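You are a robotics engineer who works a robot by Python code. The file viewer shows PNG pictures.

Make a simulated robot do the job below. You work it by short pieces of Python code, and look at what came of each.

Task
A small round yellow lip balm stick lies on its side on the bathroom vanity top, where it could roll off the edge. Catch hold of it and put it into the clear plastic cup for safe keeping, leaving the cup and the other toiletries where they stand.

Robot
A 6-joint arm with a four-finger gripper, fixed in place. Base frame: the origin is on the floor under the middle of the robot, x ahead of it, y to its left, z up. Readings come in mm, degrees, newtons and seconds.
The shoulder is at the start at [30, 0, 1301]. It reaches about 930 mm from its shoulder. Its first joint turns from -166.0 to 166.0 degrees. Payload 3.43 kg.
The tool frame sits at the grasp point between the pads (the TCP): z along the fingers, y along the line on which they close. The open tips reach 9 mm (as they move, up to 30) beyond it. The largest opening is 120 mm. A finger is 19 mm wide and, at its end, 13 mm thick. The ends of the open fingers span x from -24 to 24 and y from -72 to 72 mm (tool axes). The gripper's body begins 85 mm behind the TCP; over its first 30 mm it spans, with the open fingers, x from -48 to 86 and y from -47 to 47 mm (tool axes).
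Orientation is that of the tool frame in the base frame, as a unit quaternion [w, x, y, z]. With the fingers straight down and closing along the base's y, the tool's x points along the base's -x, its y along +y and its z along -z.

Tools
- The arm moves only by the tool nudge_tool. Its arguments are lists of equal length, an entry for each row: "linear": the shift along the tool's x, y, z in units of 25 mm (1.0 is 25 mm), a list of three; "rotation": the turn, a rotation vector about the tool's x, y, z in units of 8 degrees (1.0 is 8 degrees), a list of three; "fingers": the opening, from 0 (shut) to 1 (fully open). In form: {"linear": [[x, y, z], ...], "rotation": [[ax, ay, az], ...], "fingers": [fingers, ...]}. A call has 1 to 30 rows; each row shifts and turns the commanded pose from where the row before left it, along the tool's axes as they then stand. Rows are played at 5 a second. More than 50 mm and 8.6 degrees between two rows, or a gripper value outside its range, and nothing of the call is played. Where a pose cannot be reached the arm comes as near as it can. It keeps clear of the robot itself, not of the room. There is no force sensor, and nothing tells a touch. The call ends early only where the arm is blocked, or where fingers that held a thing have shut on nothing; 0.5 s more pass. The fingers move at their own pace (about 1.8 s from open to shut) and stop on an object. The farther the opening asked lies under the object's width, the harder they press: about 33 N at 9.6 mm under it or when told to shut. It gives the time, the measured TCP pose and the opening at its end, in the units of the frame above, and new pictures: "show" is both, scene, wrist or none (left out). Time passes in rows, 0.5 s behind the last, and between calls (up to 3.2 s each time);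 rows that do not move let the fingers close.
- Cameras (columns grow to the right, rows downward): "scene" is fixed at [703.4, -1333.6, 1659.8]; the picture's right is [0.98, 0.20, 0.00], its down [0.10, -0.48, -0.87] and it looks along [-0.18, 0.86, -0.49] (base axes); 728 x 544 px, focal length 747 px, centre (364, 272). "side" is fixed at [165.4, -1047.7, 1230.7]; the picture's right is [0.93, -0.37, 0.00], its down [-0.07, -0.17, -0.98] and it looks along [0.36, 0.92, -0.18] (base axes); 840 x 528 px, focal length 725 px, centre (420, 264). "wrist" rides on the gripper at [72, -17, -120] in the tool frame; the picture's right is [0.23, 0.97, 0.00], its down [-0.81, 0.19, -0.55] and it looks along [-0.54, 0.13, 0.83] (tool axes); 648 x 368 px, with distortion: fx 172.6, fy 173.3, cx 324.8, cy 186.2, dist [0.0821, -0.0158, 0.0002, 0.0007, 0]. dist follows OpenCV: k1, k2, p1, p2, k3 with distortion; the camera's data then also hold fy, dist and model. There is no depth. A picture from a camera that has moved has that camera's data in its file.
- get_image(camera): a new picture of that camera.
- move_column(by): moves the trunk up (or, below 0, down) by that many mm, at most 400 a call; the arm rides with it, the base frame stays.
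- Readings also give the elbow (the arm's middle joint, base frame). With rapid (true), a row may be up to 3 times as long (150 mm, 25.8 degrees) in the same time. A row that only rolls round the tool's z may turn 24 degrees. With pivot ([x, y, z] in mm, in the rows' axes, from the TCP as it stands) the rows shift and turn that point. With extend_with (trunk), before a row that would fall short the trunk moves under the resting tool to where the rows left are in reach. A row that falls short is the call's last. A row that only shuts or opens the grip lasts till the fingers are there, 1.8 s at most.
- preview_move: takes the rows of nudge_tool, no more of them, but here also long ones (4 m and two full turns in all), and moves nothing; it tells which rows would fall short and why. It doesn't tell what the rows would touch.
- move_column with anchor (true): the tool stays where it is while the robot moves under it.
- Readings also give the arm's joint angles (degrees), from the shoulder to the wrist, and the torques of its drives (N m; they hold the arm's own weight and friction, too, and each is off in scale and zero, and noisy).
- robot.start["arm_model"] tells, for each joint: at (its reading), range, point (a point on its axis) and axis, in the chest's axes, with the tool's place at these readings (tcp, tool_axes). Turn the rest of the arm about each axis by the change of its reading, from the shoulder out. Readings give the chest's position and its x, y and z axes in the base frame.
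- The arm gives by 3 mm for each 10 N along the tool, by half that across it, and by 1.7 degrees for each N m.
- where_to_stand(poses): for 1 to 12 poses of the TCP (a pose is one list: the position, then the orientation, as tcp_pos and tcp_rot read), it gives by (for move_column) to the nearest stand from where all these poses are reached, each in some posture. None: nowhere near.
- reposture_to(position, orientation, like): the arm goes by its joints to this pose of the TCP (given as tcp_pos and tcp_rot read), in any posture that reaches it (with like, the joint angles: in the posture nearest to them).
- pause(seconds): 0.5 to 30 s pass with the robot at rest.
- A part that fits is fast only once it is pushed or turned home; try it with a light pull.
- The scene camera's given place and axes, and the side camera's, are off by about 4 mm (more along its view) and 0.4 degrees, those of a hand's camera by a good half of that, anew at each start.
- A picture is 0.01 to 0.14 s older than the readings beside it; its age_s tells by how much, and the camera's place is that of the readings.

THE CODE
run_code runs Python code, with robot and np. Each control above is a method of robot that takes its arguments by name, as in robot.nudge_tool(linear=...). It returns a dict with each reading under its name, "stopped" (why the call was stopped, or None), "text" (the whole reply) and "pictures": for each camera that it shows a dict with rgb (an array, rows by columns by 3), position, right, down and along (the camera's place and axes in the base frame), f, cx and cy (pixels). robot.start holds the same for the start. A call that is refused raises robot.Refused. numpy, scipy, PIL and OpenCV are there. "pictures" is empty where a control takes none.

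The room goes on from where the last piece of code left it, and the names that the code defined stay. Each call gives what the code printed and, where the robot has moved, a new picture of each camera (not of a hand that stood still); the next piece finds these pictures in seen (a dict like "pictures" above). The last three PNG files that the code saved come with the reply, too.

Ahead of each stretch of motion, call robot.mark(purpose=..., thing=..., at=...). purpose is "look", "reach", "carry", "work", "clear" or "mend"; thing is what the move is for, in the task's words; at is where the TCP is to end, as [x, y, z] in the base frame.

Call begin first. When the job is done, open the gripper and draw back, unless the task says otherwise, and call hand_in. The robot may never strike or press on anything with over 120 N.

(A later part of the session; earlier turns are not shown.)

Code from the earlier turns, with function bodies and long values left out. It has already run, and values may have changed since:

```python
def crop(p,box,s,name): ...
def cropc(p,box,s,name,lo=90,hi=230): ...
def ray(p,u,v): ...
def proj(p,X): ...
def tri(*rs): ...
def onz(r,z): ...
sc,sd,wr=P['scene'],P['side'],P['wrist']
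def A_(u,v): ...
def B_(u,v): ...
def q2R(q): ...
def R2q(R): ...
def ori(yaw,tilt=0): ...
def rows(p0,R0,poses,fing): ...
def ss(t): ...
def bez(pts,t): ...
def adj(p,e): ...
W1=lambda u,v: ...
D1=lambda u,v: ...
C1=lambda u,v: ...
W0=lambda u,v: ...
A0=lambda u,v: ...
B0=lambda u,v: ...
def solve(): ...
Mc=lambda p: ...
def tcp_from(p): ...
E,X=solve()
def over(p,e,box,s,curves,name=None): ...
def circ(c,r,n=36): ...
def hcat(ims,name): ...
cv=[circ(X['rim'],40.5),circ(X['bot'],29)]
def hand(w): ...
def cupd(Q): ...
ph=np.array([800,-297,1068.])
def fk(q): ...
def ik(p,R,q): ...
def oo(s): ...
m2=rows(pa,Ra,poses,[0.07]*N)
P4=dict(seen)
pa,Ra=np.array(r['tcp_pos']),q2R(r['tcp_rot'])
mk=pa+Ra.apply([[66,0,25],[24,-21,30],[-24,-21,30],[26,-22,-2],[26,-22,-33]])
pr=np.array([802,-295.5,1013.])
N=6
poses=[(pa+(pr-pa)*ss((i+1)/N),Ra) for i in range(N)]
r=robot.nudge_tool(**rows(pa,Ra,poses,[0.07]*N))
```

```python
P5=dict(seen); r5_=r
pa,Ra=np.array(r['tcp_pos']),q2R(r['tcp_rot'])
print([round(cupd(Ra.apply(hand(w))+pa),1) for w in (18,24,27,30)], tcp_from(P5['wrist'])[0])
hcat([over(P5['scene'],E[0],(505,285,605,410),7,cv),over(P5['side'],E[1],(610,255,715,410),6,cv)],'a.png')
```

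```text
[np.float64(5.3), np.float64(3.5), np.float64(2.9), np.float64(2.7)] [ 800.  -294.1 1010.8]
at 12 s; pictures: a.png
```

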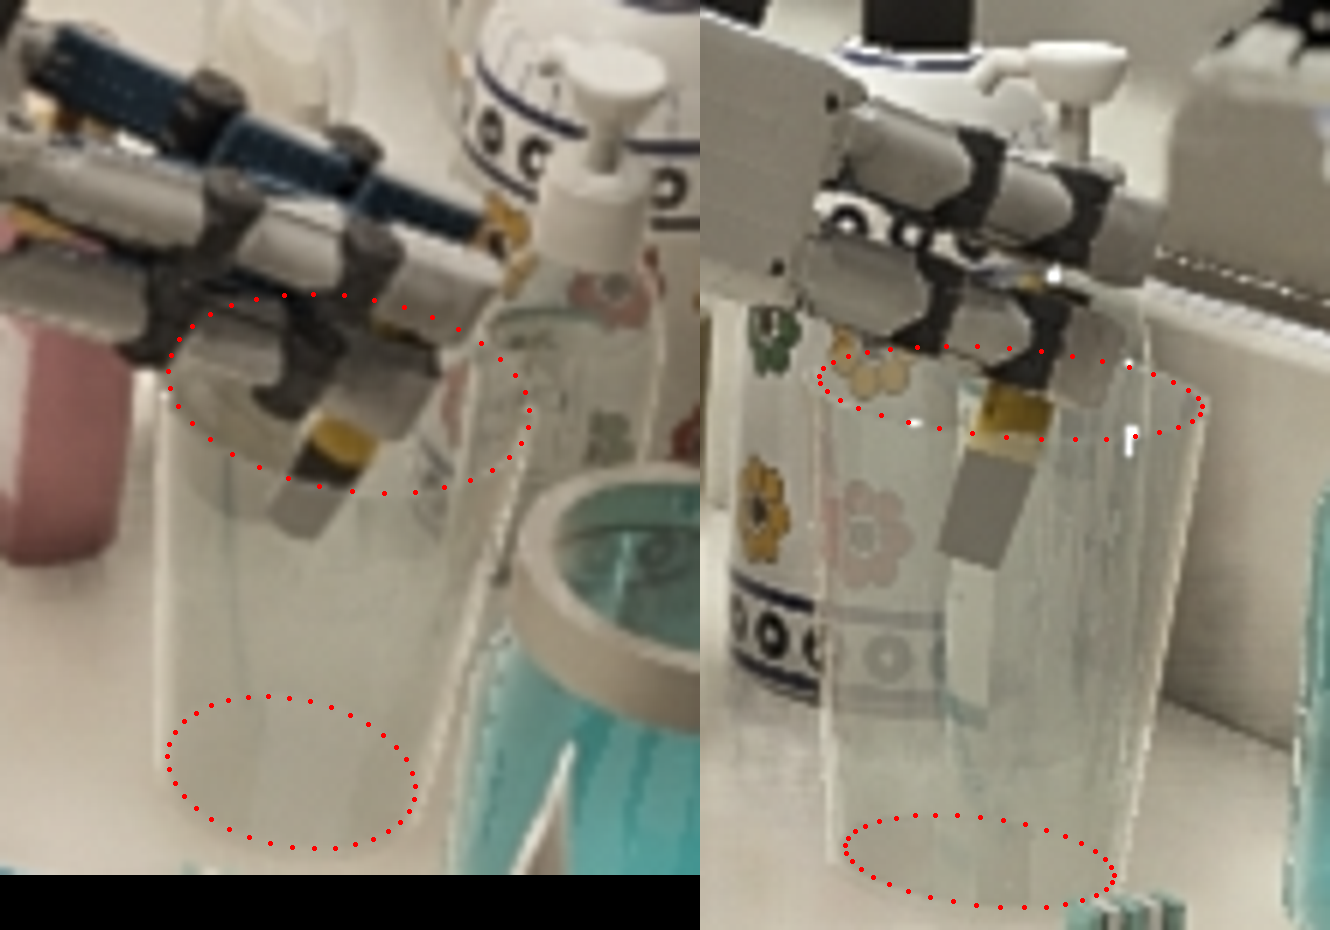

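```python
robot.mark(purpose="clear",thing="yellow lip balm stick",at=pa.tolist())
r=robot.nudge_tool(linear=[[0,0,0]]*3,rotation=[[0,0,0]]*3,fingers=[0.15,0.22,0.22])
print(r['text'])
```

```text
clock: 12.9
tcp_pos: [799.8, -294.3, 1011.0]
tcp_rot: [0.571, -0.034, 0.82, 0.024]
gripper_width: 26.5
joint angles: [30.3, 86.3, 0.0, 45.4, 115.1, 36.6, -133.9]
joint torques: [0.6, -29.47, -0.22, -10.78, 1.22, 0.89, 0.35]
elbow: [337.6, -178.8, 1287.6]
joints allow a turn about the tool's z of: [300.0, -40.0]
trunk travel left (down, up): [-212.0, 228.0]
chest position: [-0.5, -0.1, 1301.1]
chest axes: [[1.0, 0.0, 0.0], [0.0, 1.0, 0.0], [0.0, 0.0, 1.0]]
at 13 s; pictures: scene, wrist, side
```

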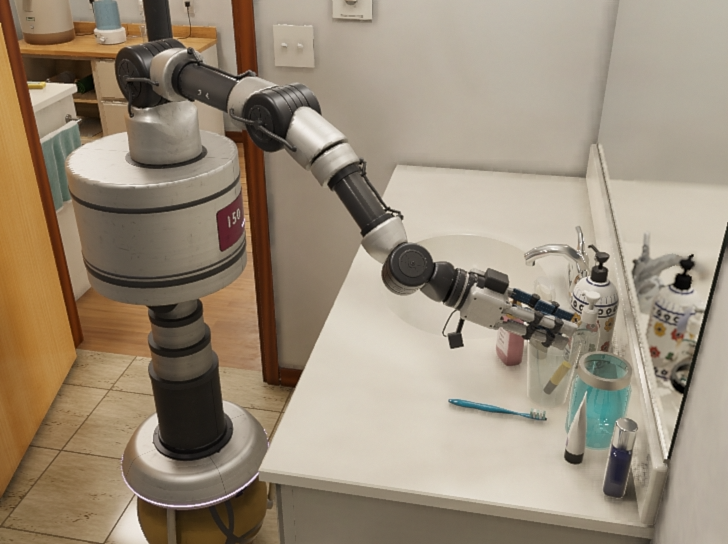

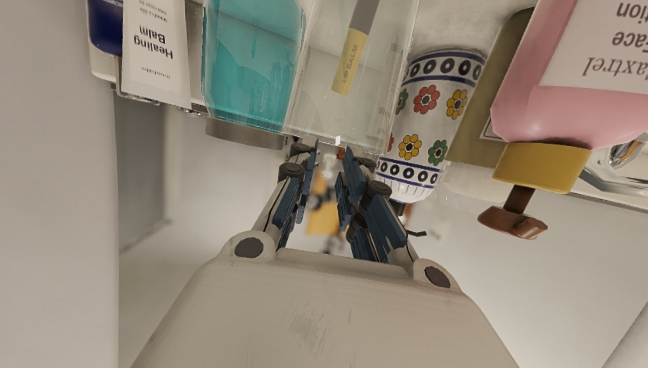

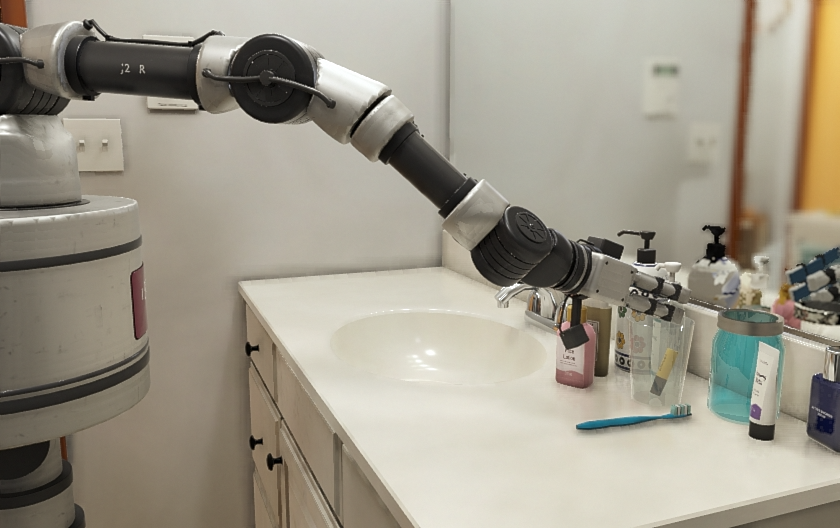

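```python
pa,Ra=np.array(r['tcp_pos']),q2R(r['tcp_rot'])
pe=np.array([690,-305,1135.]); N=11
poses=[(bez([pa,pa+[0,0,65],[765,-299,1115],pe],ss((i+1)/N)),Ra) for i in range(N)]
fg=[0.22]*4+list(np.linspace(0.22,1,8)[1:])
m=rows(pa,Ra,poses,fg)
t=robot.preview_move(**m)['text']; print(t)
if 'every row' in t:
    robot.mark(purpose="clear",thing="clear plastic cup",at=pe.tolist())
    r=robot.nudge_tool(**m); print(r['text'])
```

```text
every row is in reach
clock: 15.5
tcp_pos: [689.8, -304.1, 1137.5]
tcp_rot: [0.573, -0.036, 0.819, 0.022]
gripper_width: 119.6
joint angles: [37.1, 56.4, 0.0, 87.6, 120.2, 46.4, -147.6]
joint torques: [0.52, -25.31, -0.43, -9.9, 1.01, 1.13, 0.39]
elbow: [280.7, -189.0, 1467.2]
joints allow a turn about the tool's z of: [320.0, -20.0]
trunk travel left (down, up): [-212.0, 228.0]
chest position: [-0.5, -0.0, 1301.1]
chest axes: [[1.0, 0.0, 0.0], [0.0, 1.0, -0.0001], [0.0, 0.0001, 1.0]]
at 16 s; pictures: scene, wrist, side
```

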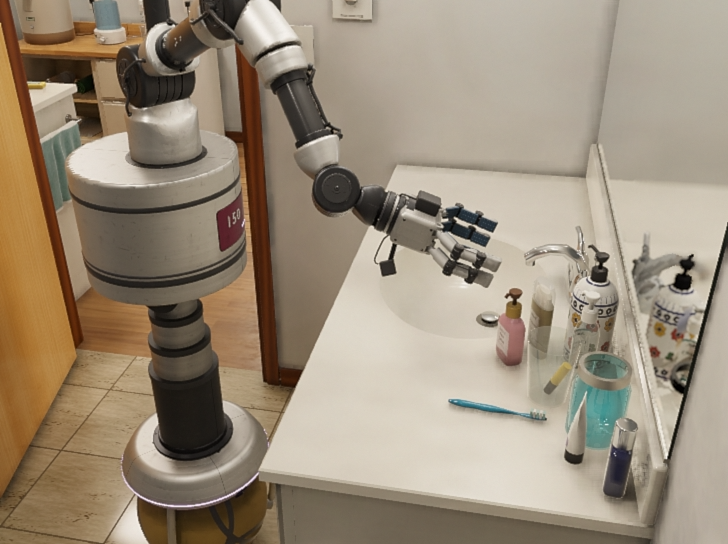

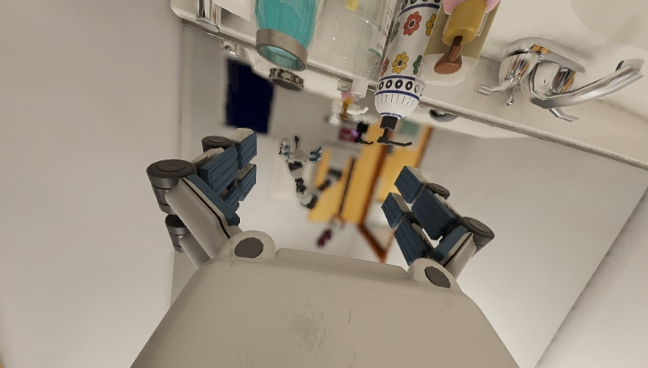

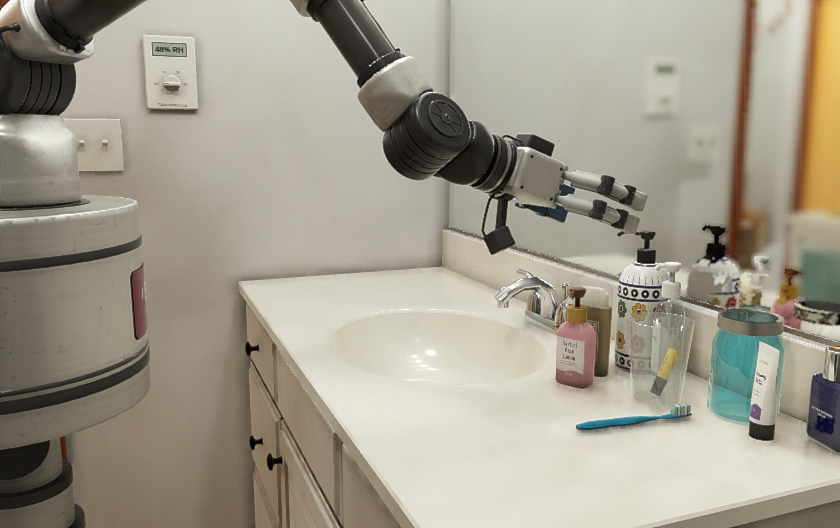

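```python
hcat([over(p,E[1],(545,220,840,460),3,cv) for p in (sd,seen['side'])],'a.png')
hcat([over(p,E[0],(440,235,660,505),3,cv) for p in (sc,seen['scene'])],'b.png')
```

```text
at 16 s; pictures: a.png, b.png
```

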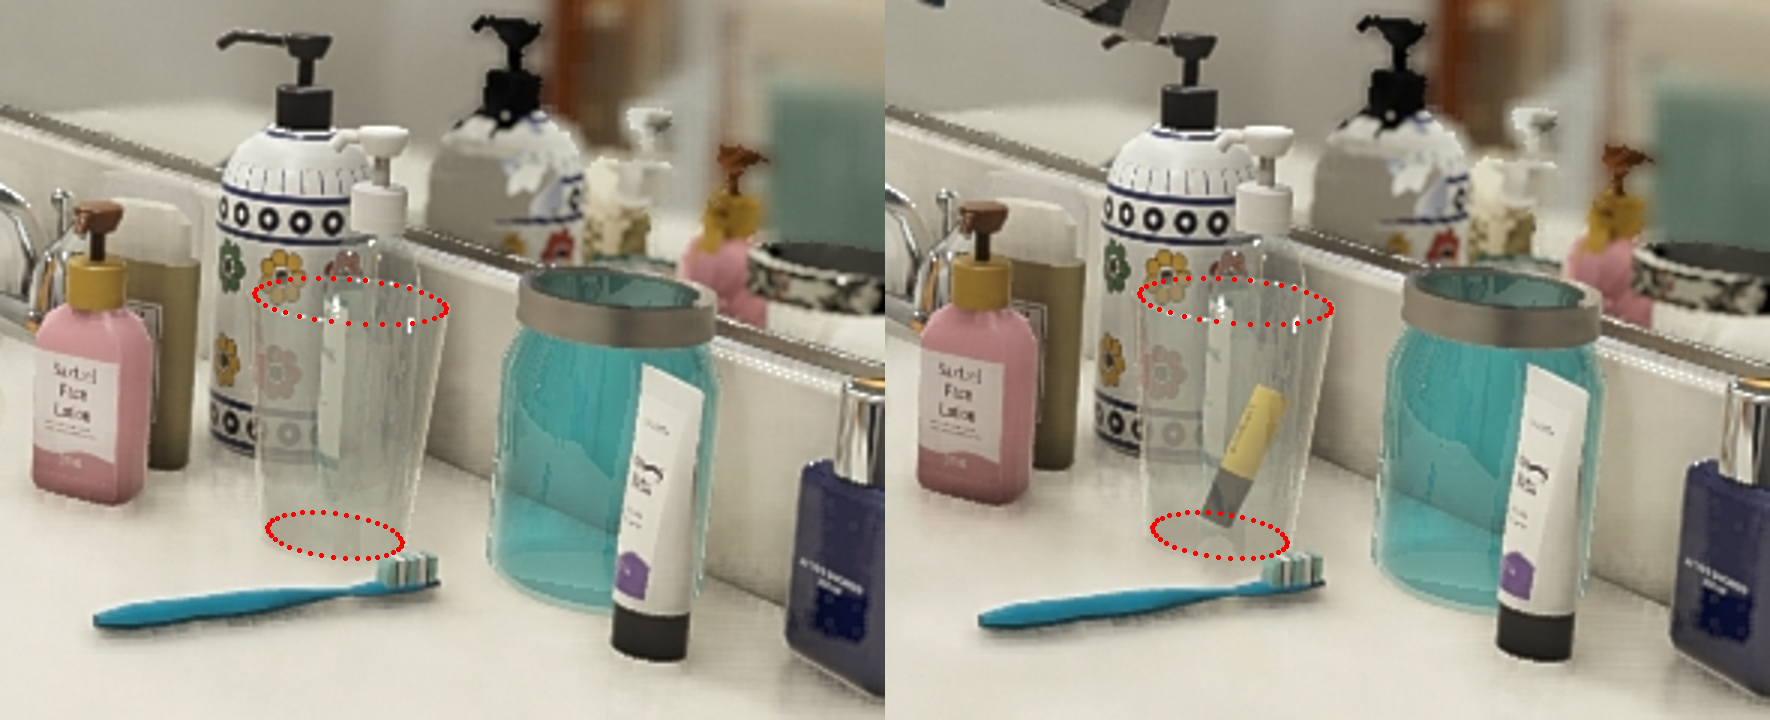

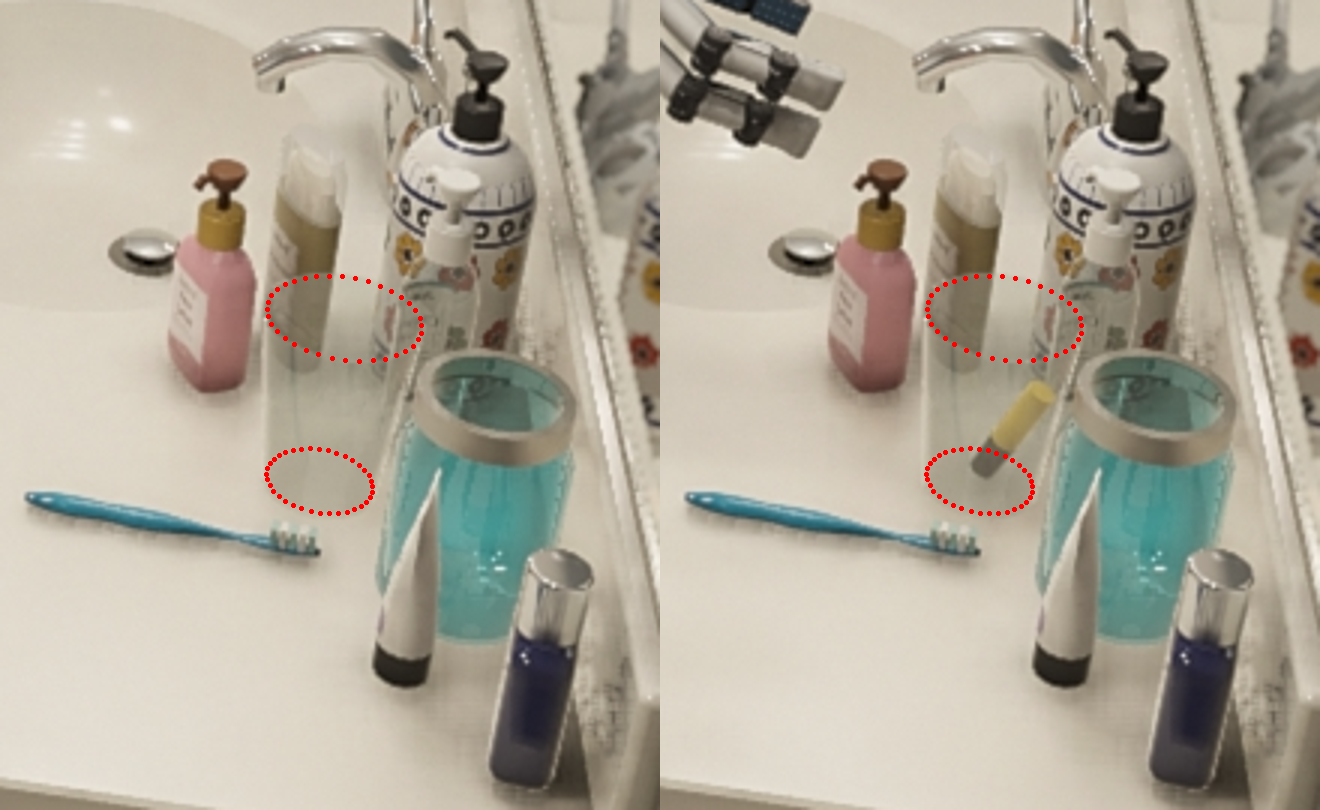

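Request:
hand_in()

```text
Handed in.
```

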